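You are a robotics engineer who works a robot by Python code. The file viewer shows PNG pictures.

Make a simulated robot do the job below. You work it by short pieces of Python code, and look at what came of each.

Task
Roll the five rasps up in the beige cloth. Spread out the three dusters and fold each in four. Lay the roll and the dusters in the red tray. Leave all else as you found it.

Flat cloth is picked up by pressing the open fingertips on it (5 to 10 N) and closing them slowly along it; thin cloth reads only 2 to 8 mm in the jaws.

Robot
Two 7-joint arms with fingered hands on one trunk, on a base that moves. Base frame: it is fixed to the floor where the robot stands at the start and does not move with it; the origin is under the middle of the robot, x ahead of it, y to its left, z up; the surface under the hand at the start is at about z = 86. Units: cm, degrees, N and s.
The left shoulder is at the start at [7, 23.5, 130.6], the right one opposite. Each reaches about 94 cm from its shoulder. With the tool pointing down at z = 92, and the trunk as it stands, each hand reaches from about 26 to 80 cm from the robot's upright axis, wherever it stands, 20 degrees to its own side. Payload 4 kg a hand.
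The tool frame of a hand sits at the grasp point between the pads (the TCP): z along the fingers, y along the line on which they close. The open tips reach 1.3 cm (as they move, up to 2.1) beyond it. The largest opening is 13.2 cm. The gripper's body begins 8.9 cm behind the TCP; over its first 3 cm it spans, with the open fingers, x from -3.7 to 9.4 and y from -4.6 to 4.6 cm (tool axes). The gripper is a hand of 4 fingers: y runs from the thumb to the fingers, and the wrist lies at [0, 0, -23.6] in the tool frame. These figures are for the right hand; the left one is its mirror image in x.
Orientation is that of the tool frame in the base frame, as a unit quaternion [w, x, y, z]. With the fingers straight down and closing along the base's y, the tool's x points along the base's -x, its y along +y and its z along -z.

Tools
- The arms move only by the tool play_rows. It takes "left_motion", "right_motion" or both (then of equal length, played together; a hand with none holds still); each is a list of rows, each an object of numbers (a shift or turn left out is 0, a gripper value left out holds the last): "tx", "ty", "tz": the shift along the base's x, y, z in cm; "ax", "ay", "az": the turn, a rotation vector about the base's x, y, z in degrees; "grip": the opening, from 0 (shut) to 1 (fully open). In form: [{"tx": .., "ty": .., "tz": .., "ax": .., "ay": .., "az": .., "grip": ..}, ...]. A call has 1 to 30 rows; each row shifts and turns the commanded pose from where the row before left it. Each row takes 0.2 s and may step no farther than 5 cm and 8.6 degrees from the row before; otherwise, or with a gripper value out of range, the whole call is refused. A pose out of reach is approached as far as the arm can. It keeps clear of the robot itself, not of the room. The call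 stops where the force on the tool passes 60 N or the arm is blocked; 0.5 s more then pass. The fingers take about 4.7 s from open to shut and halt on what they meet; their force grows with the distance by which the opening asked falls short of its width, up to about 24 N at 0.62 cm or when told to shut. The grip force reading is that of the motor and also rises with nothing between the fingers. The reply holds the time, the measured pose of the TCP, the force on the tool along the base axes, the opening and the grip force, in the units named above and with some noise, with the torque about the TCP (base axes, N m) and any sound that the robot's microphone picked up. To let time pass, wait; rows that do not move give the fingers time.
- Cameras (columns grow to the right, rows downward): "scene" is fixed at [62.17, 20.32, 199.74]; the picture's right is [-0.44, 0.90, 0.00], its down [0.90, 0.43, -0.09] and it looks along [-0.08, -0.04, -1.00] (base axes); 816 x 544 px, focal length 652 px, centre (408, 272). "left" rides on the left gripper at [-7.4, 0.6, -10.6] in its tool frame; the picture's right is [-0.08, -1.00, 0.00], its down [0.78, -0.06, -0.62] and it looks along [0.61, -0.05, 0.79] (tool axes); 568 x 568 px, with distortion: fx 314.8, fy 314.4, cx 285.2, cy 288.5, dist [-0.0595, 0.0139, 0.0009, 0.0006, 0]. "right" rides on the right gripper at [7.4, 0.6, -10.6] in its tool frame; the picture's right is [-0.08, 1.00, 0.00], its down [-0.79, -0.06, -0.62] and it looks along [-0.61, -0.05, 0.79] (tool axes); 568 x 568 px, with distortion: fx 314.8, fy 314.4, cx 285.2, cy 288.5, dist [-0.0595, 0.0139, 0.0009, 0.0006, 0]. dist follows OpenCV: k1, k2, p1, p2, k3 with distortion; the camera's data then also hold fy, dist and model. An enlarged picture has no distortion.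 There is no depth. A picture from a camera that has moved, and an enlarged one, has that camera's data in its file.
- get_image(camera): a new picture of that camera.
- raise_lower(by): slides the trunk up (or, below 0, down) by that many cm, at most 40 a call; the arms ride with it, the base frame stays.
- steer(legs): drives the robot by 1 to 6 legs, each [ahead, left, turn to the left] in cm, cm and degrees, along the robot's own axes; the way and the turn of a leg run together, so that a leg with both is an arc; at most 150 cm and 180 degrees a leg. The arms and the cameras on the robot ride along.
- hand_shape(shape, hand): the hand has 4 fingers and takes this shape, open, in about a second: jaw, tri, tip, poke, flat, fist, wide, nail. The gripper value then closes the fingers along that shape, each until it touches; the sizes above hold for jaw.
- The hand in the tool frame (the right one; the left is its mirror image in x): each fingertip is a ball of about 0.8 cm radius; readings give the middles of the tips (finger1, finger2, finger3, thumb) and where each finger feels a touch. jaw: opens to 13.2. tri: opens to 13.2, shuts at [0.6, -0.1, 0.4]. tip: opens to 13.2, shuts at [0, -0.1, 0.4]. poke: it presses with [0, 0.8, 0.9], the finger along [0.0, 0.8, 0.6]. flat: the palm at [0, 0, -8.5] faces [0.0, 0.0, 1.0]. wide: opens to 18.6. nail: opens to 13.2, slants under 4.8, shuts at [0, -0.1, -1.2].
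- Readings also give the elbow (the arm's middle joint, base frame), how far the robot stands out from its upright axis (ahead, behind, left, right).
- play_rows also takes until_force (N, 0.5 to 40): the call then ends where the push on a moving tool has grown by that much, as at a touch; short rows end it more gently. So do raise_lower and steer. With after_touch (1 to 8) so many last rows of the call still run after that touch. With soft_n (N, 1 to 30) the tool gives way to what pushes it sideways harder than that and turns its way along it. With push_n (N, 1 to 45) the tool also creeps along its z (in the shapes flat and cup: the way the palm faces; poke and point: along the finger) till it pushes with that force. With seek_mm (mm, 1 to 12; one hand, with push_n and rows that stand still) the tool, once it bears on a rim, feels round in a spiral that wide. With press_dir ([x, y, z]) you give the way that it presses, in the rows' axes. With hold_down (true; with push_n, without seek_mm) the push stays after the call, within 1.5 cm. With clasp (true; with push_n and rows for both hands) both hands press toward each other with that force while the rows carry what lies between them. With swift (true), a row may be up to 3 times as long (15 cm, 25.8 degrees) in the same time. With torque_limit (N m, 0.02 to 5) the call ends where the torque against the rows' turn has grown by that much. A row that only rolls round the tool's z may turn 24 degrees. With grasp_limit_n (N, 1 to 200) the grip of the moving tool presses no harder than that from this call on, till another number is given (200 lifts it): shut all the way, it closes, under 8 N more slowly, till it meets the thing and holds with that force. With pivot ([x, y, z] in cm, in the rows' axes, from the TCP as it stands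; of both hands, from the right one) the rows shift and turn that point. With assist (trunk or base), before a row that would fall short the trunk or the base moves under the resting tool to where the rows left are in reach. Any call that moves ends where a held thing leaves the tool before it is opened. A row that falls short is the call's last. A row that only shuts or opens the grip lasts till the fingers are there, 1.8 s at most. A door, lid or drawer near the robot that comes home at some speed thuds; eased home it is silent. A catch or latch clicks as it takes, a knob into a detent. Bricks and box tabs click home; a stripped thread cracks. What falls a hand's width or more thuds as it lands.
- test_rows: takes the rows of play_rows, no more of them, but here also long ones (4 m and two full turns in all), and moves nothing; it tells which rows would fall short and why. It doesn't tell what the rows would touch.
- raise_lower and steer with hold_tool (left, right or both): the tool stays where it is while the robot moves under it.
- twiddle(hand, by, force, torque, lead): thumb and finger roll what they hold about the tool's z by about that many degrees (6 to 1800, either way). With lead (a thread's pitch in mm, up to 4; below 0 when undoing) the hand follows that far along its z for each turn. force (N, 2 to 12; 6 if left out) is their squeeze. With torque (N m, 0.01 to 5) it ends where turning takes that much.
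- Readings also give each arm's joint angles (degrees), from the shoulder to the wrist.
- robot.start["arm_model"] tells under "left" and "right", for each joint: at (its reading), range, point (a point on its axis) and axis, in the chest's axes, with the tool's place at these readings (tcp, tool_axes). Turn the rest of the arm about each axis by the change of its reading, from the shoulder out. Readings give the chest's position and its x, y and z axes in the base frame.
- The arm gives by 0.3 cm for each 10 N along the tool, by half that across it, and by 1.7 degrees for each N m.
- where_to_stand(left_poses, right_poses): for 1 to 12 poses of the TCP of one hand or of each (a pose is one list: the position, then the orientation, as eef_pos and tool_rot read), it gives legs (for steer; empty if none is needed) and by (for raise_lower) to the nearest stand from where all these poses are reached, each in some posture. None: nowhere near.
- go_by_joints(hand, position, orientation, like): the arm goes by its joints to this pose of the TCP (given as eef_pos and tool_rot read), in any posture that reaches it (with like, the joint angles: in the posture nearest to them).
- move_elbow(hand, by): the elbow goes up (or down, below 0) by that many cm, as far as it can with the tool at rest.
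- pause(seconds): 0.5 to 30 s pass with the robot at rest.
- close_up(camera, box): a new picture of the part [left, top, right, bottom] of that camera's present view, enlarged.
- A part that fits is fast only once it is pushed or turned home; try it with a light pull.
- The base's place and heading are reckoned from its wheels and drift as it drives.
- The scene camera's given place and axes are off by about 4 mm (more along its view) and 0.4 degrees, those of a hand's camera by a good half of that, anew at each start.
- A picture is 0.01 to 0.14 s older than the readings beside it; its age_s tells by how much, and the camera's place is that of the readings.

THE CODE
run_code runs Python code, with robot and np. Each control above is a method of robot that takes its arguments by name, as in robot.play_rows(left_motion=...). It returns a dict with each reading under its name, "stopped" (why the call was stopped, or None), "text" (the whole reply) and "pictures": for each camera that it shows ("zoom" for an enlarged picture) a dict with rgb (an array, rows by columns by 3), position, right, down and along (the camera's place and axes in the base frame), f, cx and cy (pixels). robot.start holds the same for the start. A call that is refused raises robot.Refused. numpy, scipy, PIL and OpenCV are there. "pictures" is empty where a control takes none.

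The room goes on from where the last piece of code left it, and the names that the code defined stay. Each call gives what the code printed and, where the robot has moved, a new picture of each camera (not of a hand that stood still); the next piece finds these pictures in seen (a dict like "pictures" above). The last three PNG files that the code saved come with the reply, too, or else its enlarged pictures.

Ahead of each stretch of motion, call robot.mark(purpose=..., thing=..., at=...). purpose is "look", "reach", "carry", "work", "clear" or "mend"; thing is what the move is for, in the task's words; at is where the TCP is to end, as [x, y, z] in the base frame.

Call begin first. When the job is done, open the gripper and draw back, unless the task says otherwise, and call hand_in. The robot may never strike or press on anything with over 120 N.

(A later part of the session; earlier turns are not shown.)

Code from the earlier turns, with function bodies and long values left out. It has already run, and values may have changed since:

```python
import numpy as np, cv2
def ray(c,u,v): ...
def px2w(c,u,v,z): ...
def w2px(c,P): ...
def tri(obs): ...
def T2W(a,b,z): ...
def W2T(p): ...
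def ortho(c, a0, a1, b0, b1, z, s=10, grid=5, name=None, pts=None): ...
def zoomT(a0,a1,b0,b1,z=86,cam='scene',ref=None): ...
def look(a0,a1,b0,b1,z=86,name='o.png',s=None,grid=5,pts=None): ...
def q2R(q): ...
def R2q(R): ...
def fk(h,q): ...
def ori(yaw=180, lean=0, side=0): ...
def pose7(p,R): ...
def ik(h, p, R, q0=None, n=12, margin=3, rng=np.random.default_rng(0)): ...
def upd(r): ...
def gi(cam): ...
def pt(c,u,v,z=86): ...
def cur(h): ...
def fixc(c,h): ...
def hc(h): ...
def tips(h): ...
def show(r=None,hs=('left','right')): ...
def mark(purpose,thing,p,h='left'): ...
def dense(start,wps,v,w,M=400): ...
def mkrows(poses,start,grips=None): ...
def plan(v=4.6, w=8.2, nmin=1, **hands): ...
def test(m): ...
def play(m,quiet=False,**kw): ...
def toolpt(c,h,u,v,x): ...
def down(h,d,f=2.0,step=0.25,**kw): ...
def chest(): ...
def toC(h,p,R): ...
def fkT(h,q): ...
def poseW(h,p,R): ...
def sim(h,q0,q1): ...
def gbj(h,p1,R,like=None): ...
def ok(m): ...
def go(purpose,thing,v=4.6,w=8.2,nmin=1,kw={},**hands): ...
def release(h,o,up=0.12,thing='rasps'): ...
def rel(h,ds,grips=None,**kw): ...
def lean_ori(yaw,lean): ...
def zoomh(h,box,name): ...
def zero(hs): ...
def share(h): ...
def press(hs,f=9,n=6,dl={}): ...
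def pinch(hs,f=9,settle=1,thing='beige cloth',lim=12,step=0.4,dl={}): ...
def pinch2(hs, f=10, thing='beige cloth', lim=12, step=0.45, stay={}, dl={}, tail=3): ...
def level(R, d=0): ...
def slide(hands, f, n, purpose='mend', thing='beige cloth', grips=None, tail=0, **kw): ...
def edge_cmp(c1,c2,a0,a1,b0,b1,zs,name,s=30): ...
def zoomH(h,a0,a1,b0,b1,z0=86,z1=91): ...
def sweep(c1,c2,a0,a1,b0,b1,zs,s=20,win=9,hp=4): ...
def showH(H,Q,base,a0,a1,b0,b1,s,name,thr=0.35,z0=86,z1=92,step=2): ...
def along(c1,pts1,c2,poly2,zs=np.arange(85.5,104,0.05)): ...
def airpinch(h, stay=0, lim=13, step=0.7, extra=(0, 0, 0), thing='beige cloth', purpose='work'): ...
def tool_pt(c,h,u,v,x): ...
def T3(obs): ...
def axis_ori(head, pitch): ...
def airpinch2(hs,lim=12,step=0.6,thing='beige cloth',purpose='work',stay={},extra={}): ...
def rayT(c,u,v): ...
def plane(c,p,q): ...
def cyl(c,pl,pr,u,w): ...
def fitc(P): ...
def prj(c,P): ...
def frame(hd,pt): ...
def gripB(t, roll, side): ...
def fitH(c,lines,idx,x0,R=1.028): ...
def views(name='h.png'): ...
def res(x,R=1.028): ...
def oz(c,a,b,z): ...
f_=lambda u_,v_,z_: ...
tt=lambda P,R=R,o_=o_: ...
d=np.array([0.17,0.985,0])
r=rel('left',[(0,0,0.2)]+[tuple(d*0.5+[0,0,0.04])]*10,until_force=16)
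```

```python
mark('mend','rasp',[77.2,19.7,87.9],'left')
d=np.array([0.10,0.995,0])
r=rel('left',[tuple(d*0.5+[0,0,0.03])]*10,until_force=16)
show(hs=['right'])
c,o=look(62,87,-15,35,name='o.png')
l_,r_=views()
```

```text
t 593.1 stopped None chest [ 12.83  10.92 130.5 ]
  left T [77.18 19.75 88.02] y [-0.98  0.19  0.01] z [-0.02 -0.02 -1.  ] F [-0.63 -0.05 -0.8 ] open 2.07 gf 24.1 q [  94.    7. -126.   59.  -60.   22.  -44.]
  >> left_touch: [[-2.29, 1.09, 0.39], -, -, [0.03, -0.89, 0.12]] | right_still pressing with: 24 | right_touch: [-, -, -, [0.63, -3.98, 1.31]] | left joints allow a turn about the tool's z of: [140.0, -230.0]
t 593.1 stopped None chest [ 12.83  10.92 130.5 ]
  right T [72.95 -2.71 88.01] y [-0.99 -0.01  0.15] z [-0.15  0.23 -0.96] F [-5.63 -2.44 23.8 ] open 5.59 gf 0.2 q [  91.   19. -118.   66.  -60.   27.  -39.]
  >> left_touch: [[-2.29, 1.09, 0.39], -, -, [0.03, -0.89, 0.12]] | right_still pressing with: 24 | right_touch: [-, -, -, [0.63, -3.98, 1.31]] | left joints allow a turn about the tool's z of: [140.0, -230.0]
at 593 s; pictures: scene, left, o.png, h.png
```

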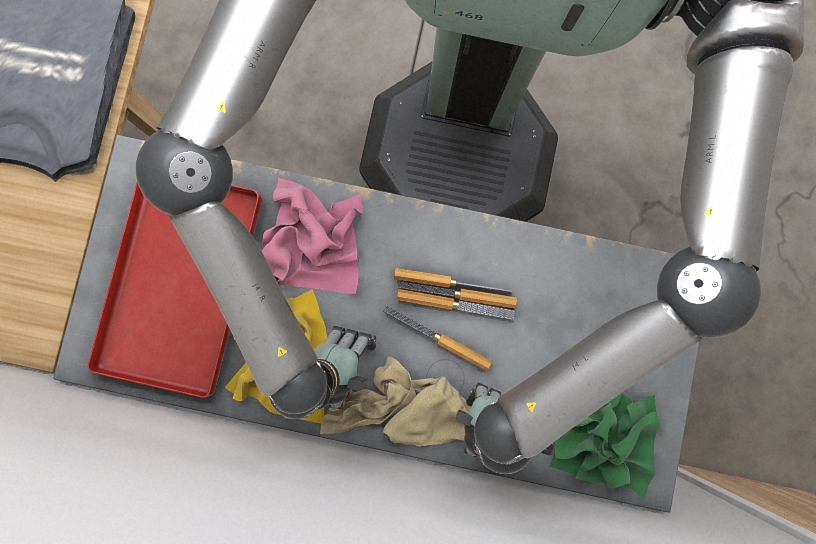

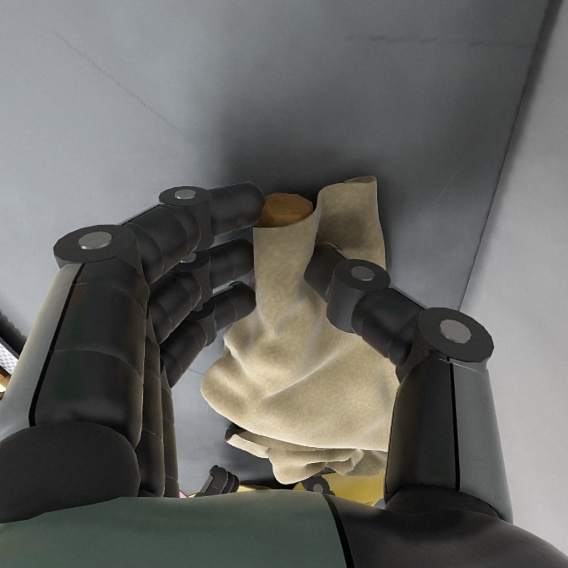

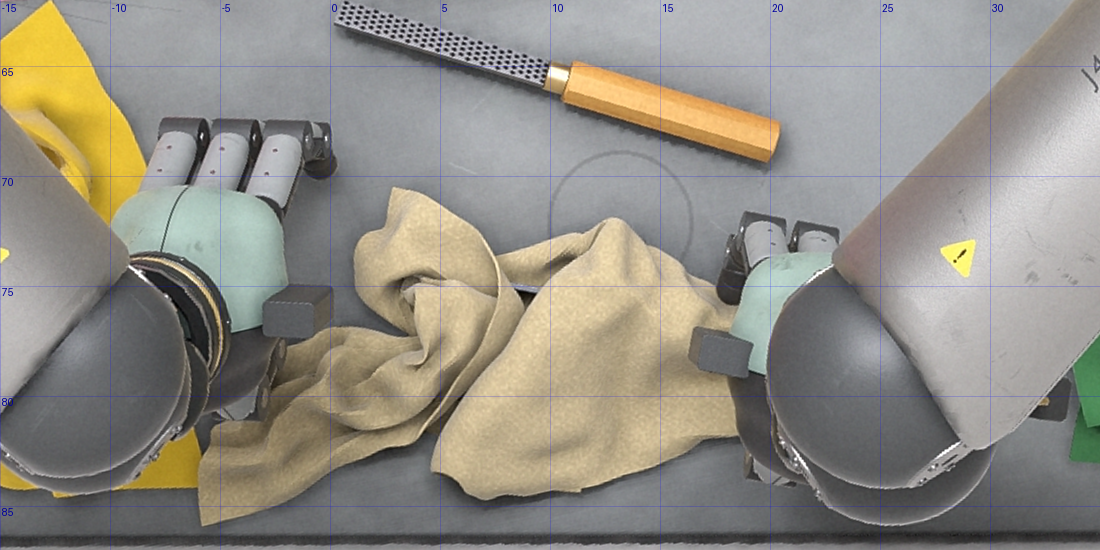

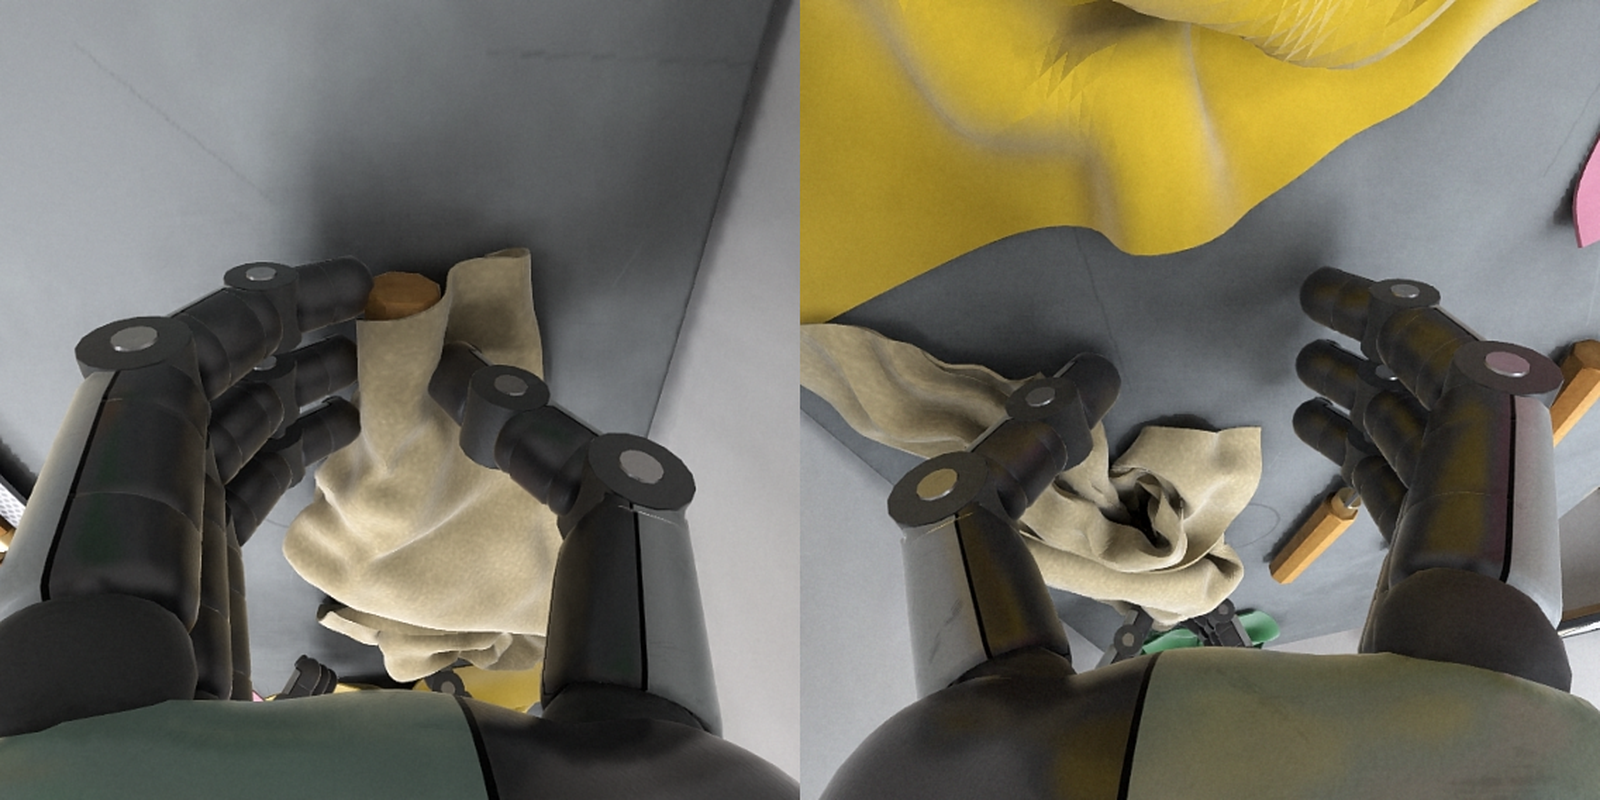

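```python
c,o=look(68,87,-8,22,name='o.png',grid=2)
z1=zoomh('right',[120,200,380,460],'z1.png')
z2=zoomh('left',[170,260,430,520],'z2.png')
```

```text
at 593 s; pictures: o.png, z1.png, z2.png
```

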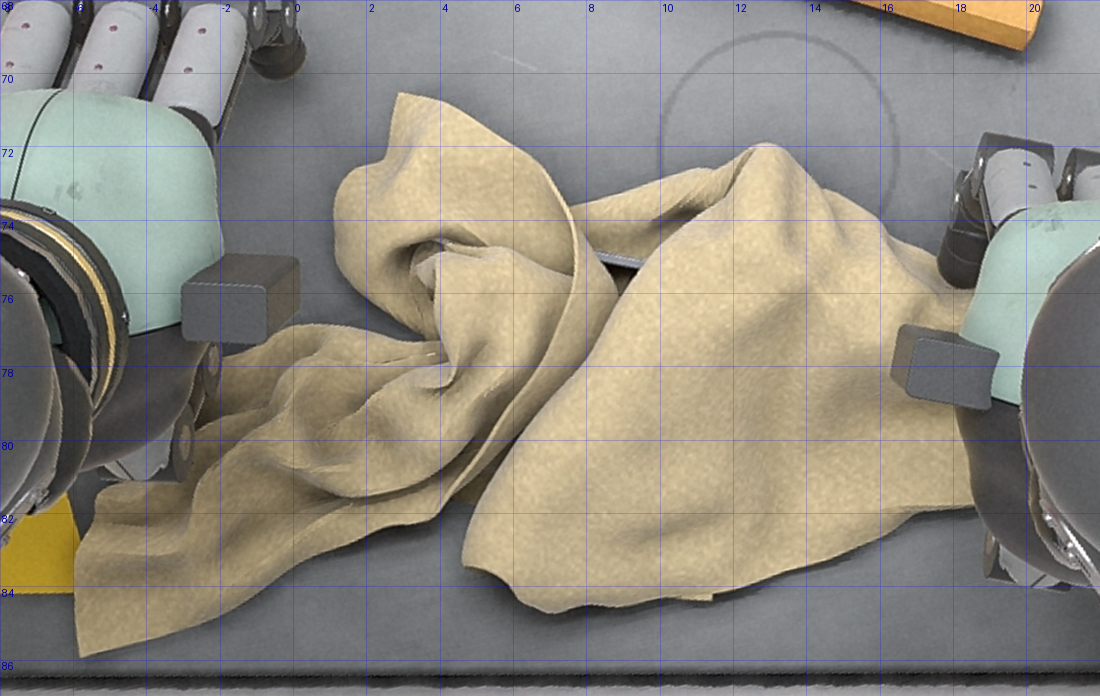

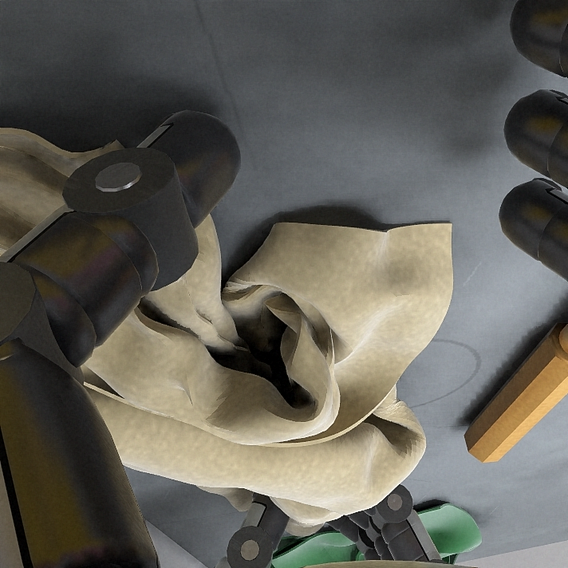

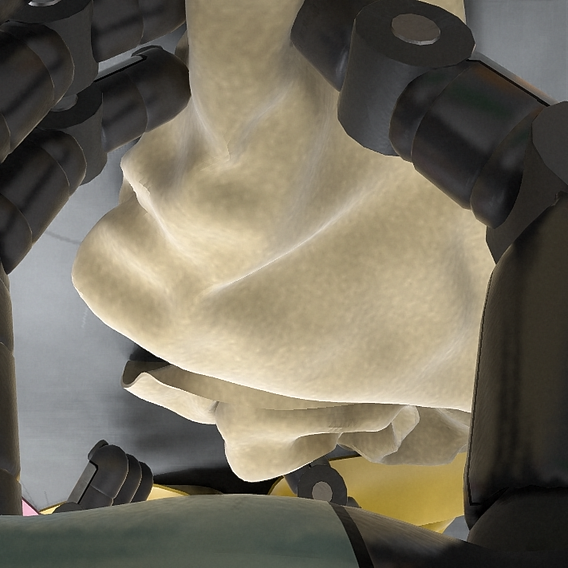

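```python
R=ori(205,0,0)
p0,R0=cur('right')
r=go('mend','beige cloth',right=[((73.0,-2.9,91.6),R0,4.6),((78.0,-1.0,92.3),R,4.6),((79.8,0.0,90.6),R,4.6)])
print(tips('right'))
l_,r_=views()
```

```text
t 595.1 stopped None chest [ 13.19  10.93 130.57]
  right T [79.64 -0.05 89.53] y [-0.91 -0.42  0.03] z [-0.02 -0.02 -1.  ] F [-0.39 -0.32  0.5 ] open 4.69 gf 0.1 q [  93.   -1. -127.   45.  -66.   28.  -65.]
  >> left_touch: [[-2.31, 0.95, 0.37], -, -, [0.0, -0.85, 0.18]] | right joints allow a turn about the tool's z of: [270.0, -120.0]
[[77.9  -3.41 89.18]
 [76.88 -1.39 89.04]
 [75.84  0.69 89.16]
 [82.62  1.37 89.1 ]]
at 595 s; pictures: scene, right, h.png
```

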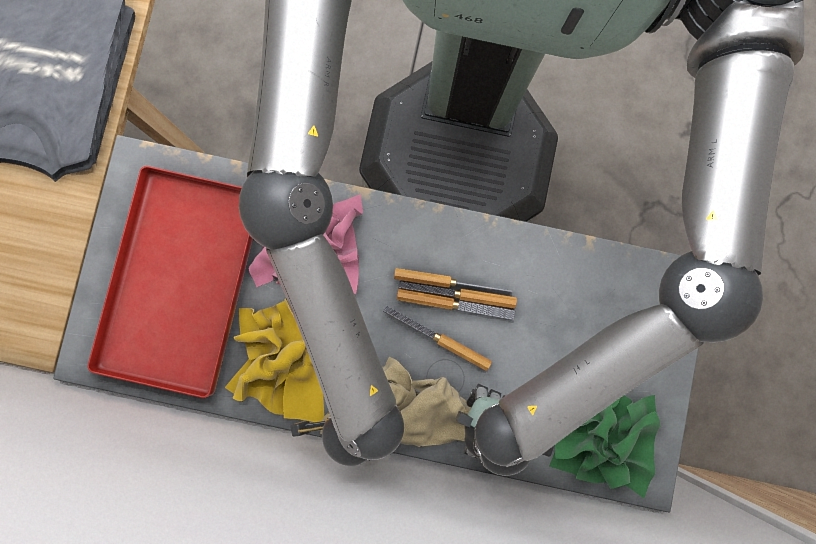

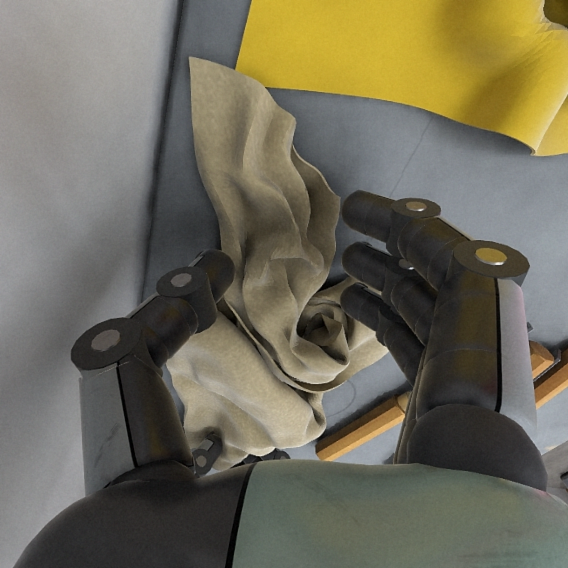

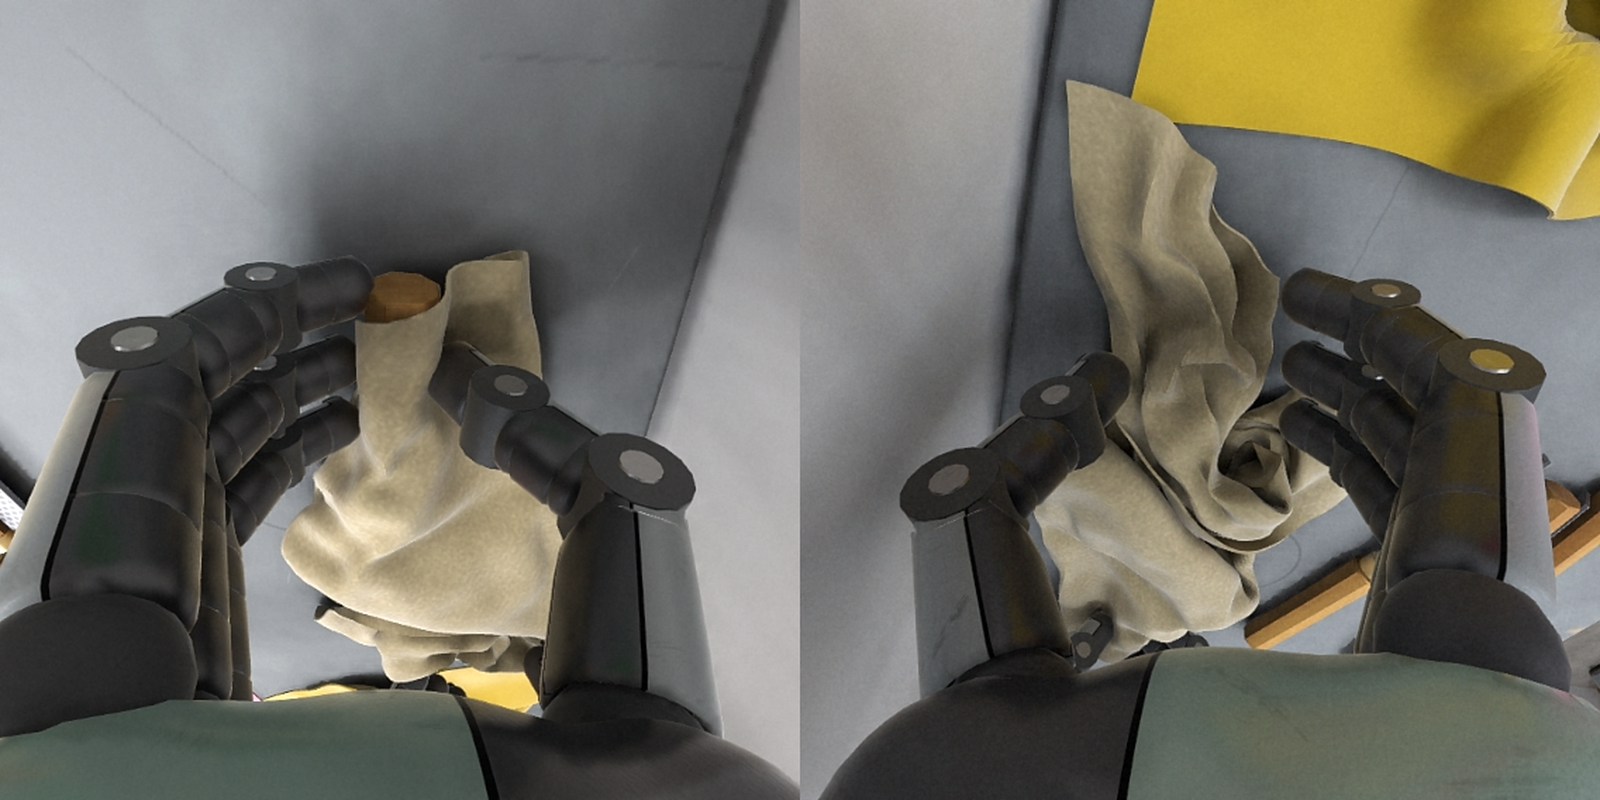

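```python
zero(['right'])
mark('mend','beige cloth',[79.8,0,87.5],'right')
r=rel('right',[(0.1,0,-0.7),(0.05,0,-0.6)],grips=[5.2,5.2])
r=down('right',1.2,f=3,step=0.25)
r=pinch2(['right'],f=8,lim=20,step=0.5)
l_,r_=views()
```

```text
t 596.1 stopped None chest [ 13.22  10.97 130.57]
  right T [79.95 -0.02 88.2 ] y [-0.91 -0.42  0.03] z [-0.02 -0.02 -1.  ] F [-0.22 -0.05  0.9 ] open 5.22 gf 0.1 q [  91.   -2. -128.   41.  -65.   28.  -66.]
  >> left_touch: [[-2.36, 0.97, 0.44], -, [2.31, 0.96, 0.57], [0.0, -0.9, 0.16]] | right joints allow a turn about the tool's z of: [270.0, -120.0]
t 597.6 stopped stopped in row 5 (right hand): the force on the tool changed by as much as was asked; the commanded pose now lies on the row's line, as far along as the tool got chest [ 13.24  10.96 130.56]
  right T [79.97  0.08 87.4 ] y [-0.91 -0.42  0.03] z [-0.02 -0.02 -1.  ] F [-0.55 -0.59  0.5 ] open 5.24 gf 0.1 q [  90.   -2. -129.   40.  -64.   29.  -66.]
  >> left_touch: [[-2.28, 1.03, 0.32], -, [2.37, 0.97, 0.5], [-0.05, -0.9, 0.19]] | right joints allow a turn about the tool's z of: [260.0, -120.0] | stopped in row 5 (right hand): the force on the tool changed by as much as was asked; the commanded pose now lies on the row's line, as far along as the tool got
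t 603.2 stopped None chest [ 13.19  10.99 130.55]
  right T [79.97  0.06 87.38] y [-0.91 -0.42  0.03] z [-0.02 -0.02 -1.  ] F [0.55 1.41 8.2 ] open 0.0 gf 20.2 q [  90.   -3. -129.   40.  -64.   29.  -66.]
  >> left_mean force: [-0.29, -0.19, -0.6] | left_touch: [[-2.32, 1.02, 0.39], -, [2.26, 0.98, 0.4], [-0.05, -0.88, 0.2]] | right_mean force: [-1.11, -0.57, 7.93] | right_touch: [-, [-0.28, 1.16, 1.57], -, -] | right joints allow a turn about the tool's z of: [260.0, -120.0]
right [[2.34, -0.82, 0.01], [0.01, 1.3, 0.69], [-2.23, 0.39, 0.54], [0.04, -0.65, 0.43]]
at 603 s; pictures: scene, right, h.png
```

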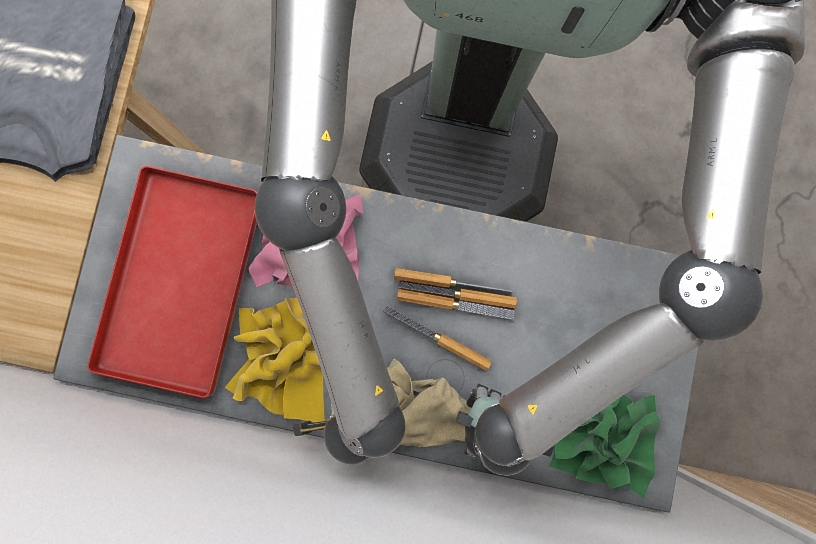

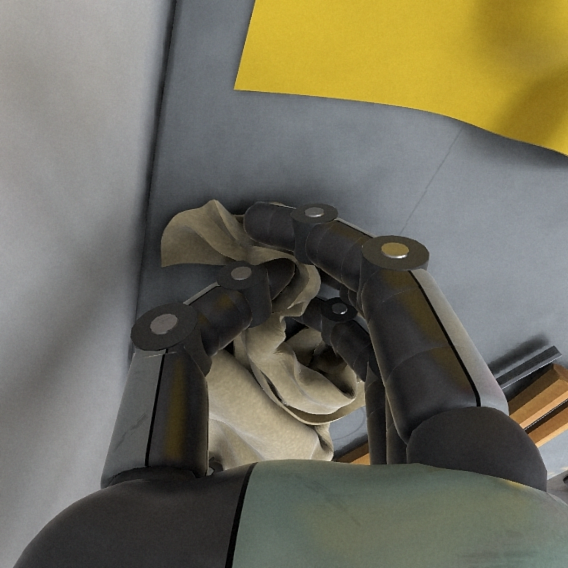

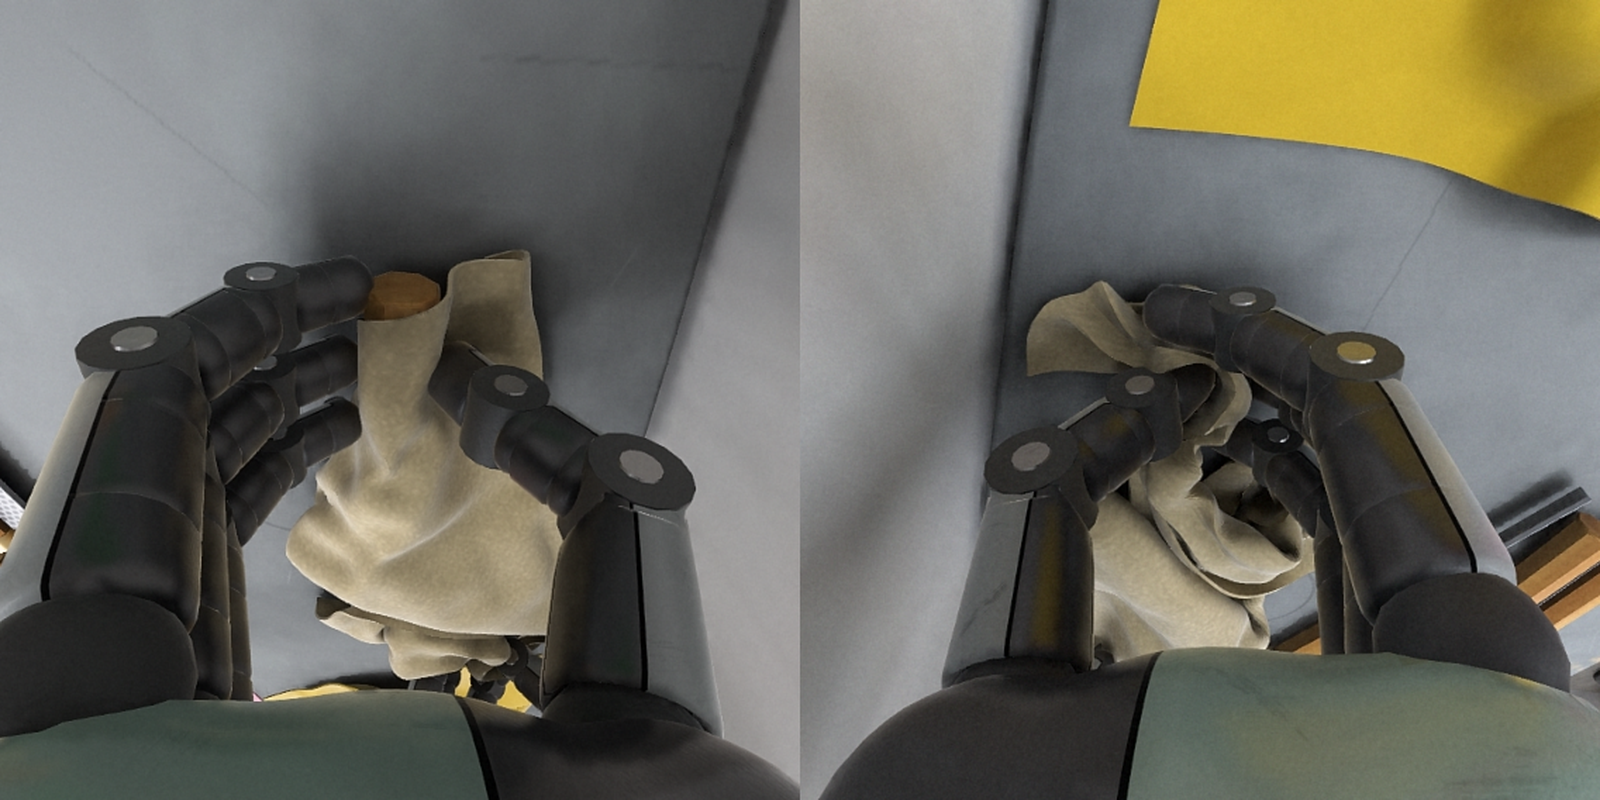

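```python
mark('mend','rasp',[77.2,25.7,88.8],'left')
d=np.array([0.0,1,0])
r=rel('left',[tuple(d*0.5+[0,0,0.06])]*12,until_force=12)
show(hs=['right'])
c,o=look(62,87,-10,35,name='o.png')
l_,r_=views()
```

```text
t 606.9 stopped None chest [ 13.12  11.03 130.57]
  left T [77.21 25.72 88.8 ] y [-0.98  0.19  0.02] z [-0.02 -0.02 -1.  ] F [-0.24 -0.15 -0.1 ] open 0.09 gf 23.7 q [  96.   15. -126.   64.  -60.   20.  -48.]
  >> right_touch: [-, [-0.2, 1.2, 1.6], -, -] | left joints allow a turn about the tool's z of: [140.0, -240.0]
t 606.9 stopped None chest [ 13.12  11.03 130.57]
  right T [79.84  0.14 87.39] y [-0.91 -0.42  0.03] z [-0.03 -0.02 -1.  ] F [-0.74  2.03  7.3 ] open 0.0 gf 20.2 q [  90.   -3. -129.   40.  -64.   29.  -66.]
  >> right_touch: [-, [-0.2, 1.2, 1.6], -, -] | left joints allow a turn about the tool's z of: [140.0, -240.0]
at 608 s; pictures: scene, left, o.png, h.png
```

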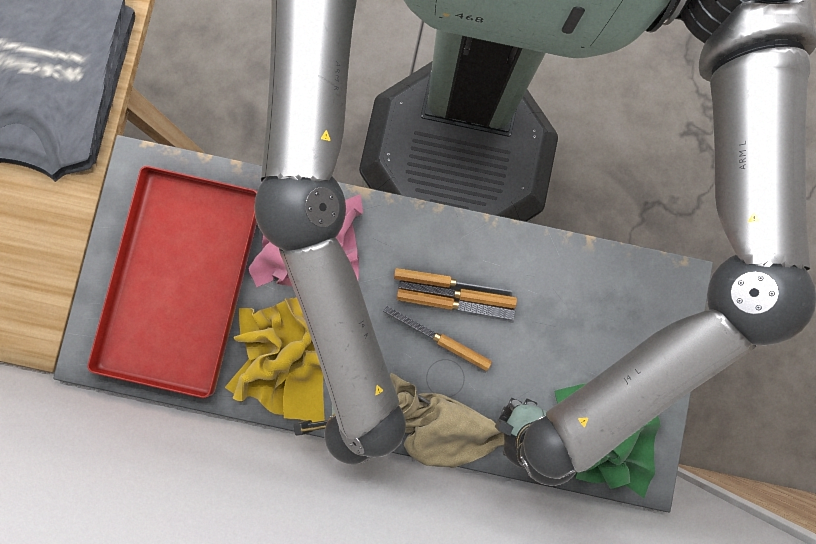

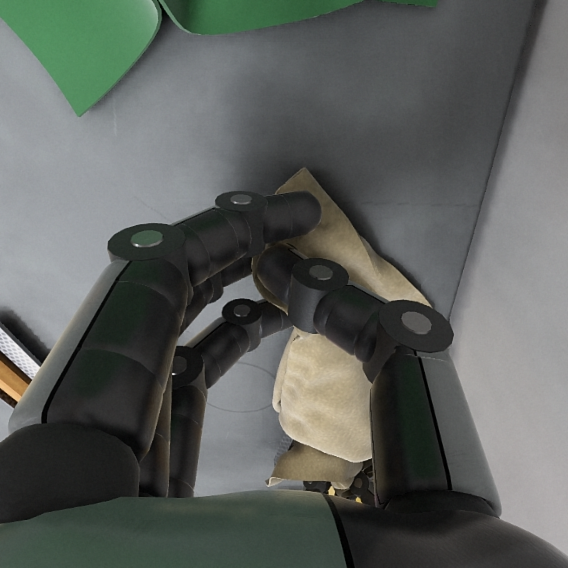

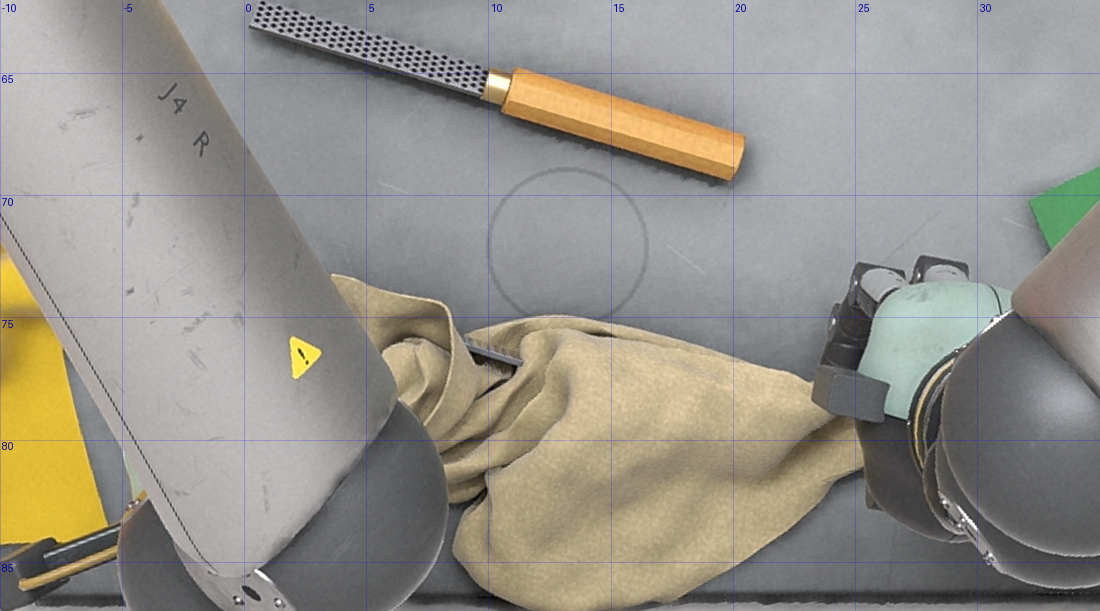

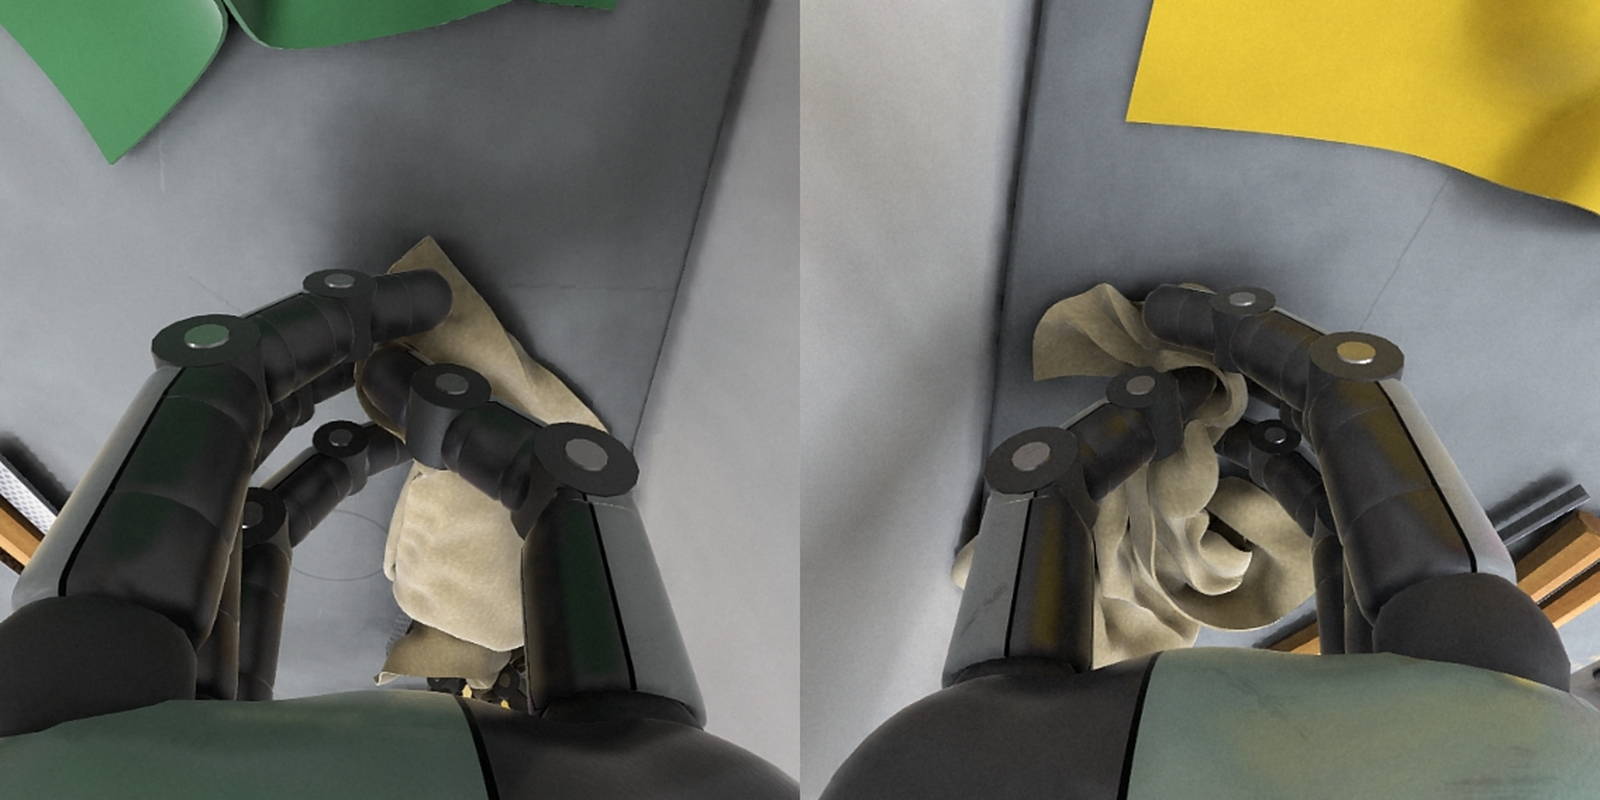

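```python
R=ori(175,0,-5)
r=go('mend','beige cloth',v=2.5,left=[((76.8,24.0,93.0),R,None),((75.5,20.0,97.0),R,None),((74.5,16.0,99.0),ori(178,0,-8),None)])
show(hs=['right'])
l_,r_=views()
```

```text
t 609.8 stopped None chest [ 13.11  11.02 130.57]
  left T [74.43 16.03 98.94] y [-1.    0.04 -0.01] z [ 0.   -0.14 -0.99] F [-0.49  0.12 -0.6 ] open 0.0 gf 24.2 q [ 102.   16. -113.   77.  -66.   19.  -29.]
  >> right_touch: [-, [-0.15, 1.2, 1.64], -, -] | left joints allow a turn about the tool's z of: [160.0, -210.0]
t 609.8 stopped None chest [ 13.11  11.02 130.57]
  right T [79.84  0.09 87.39] y [-0.91 -0.42  0.03] z [-0.03 -0.02 -1.  ] F [-0.57  1.06  7.9 ] open 0.0 gf 20.1 q [  90.   -3. -129.   40.  -64.   29.  -66.]
  >> right_touch: [-, [-0.15, 1.2, 1.64], -, -] | left joints allow a turn about the tool's z of: [160.0, -210.0]
at 610 s; pictures: scene, left, h.png
```

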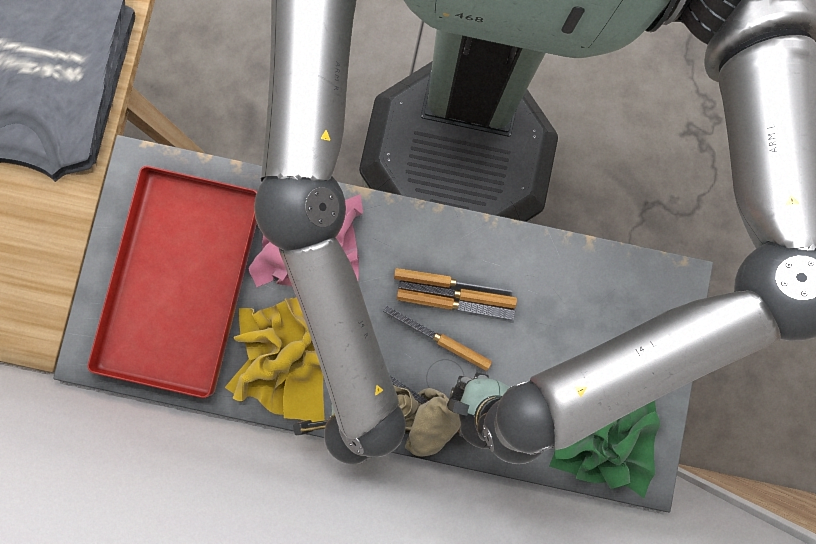

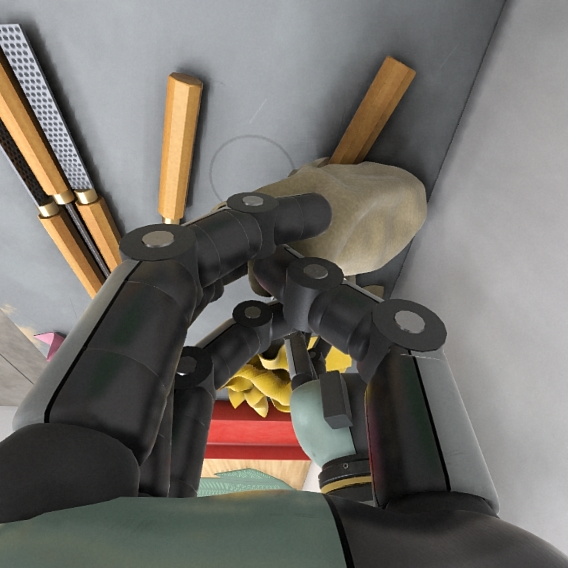

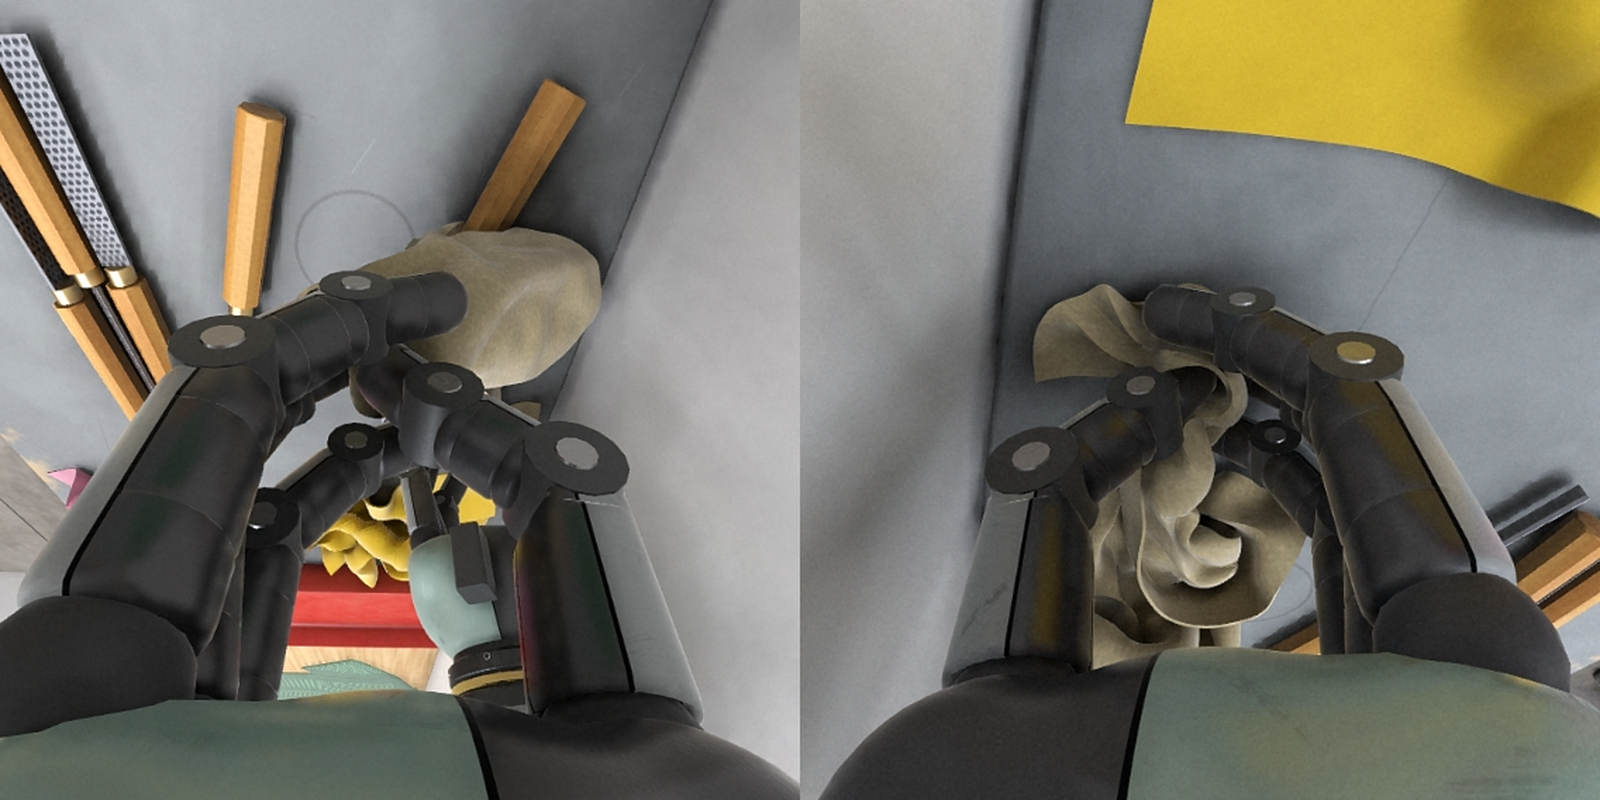

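```python
c,o=look(66,88,-2,26,name='o.png',grid=2)
z2=zoomh('left',[250,40,450,240],'z2.png')
print(W2T(px2w(l_,402,62,87.0)), W2T(px2w(l_,346,160,87.0)))
```

```text
[80.79 21.51 87.  ] [78.59 15.59 87.  ]
at 610 s; pictures: o.png, z2.png
```

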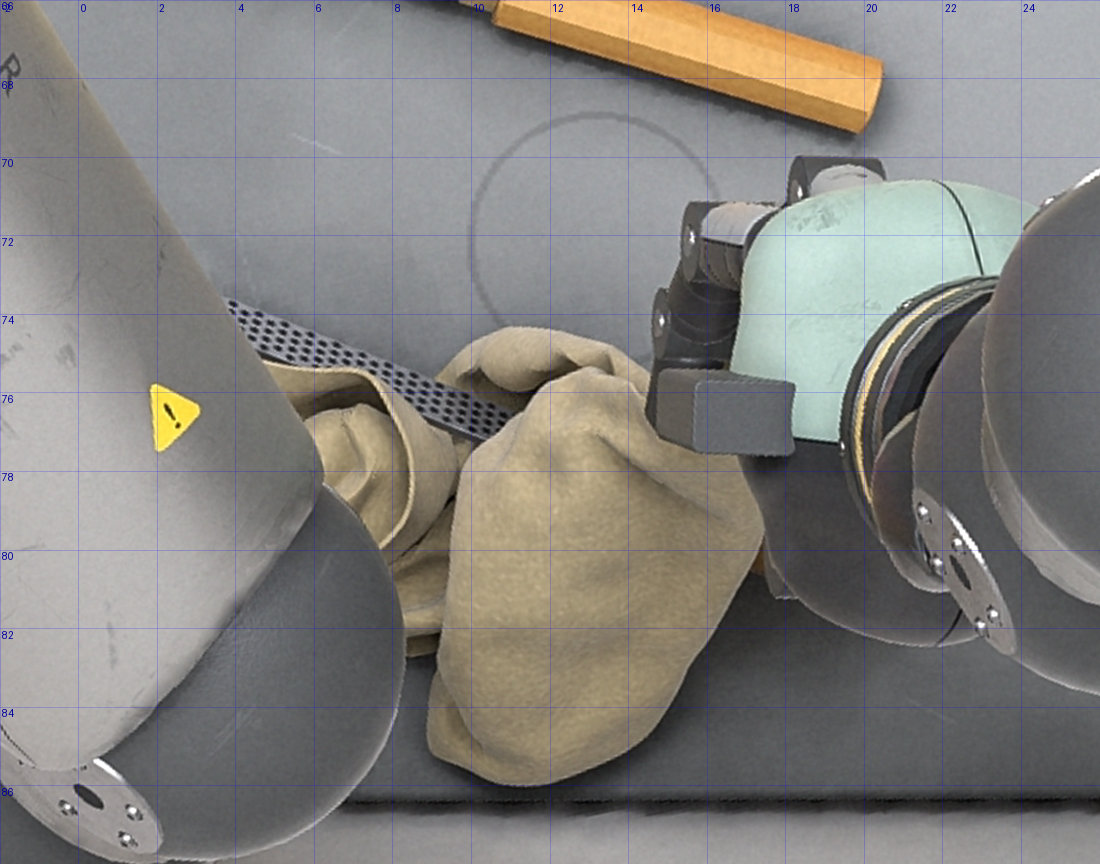

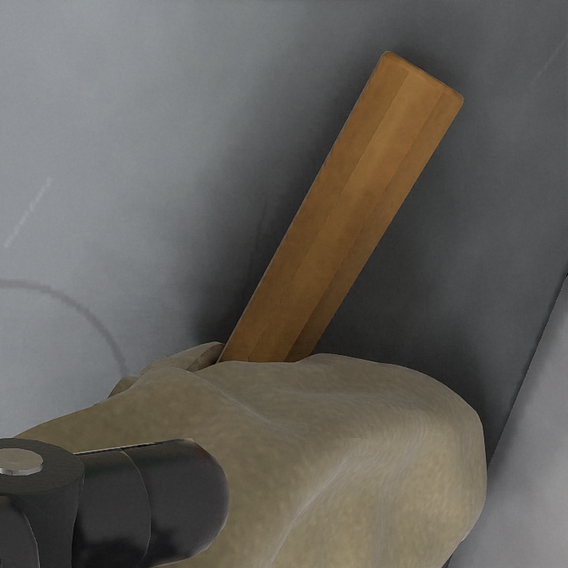

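```python
RL=ori(178,0,-18);RR=ori(185,0,12)
r=go('mend','beige cloth',v=2.0,left=[((73.2,14.0,102.0),ori(178,0,-13),None),((72.0,11.5,103.0),RL,None)],right=[((79.0,0.2,90.0),ori(198,0,5),None),((76.0,-0.8,91.2),RR,None)])
l_,r_=views()
c,o=look(64,88,-6,26,name='o.png',grid=2)
```

```text
t 611.6 stopped None chest [ 13.21  10.95 130.56]
  left T [ 72.06  11.45 103.01] y [-1.    0.03 -0.01] z [ 0.   -0.31 -0.95] F [-0.63 -0.05 -0.5 ] open 0.0 gf 24.0 q [ 104.   21. -107.   86.  -62.   20.  -23.]
  right T [75.93 -0.9  90.93] y [-1.   -0.08 -0.02] z [ 0.    0.21 -0.98] F [-0.07 -0.29  0.4 ] open 0.0 gf 19.6 q [  91.   21. -110.   70.  -63.   15.  -43.]
  >> left joints allow a turn about the tool's z of: [170.0, -200.0] | right joints allow a turn about the tool's z of: [230.0, -150.0]
at 612 s; pictures: scene, right, left, h.png, o.png
```

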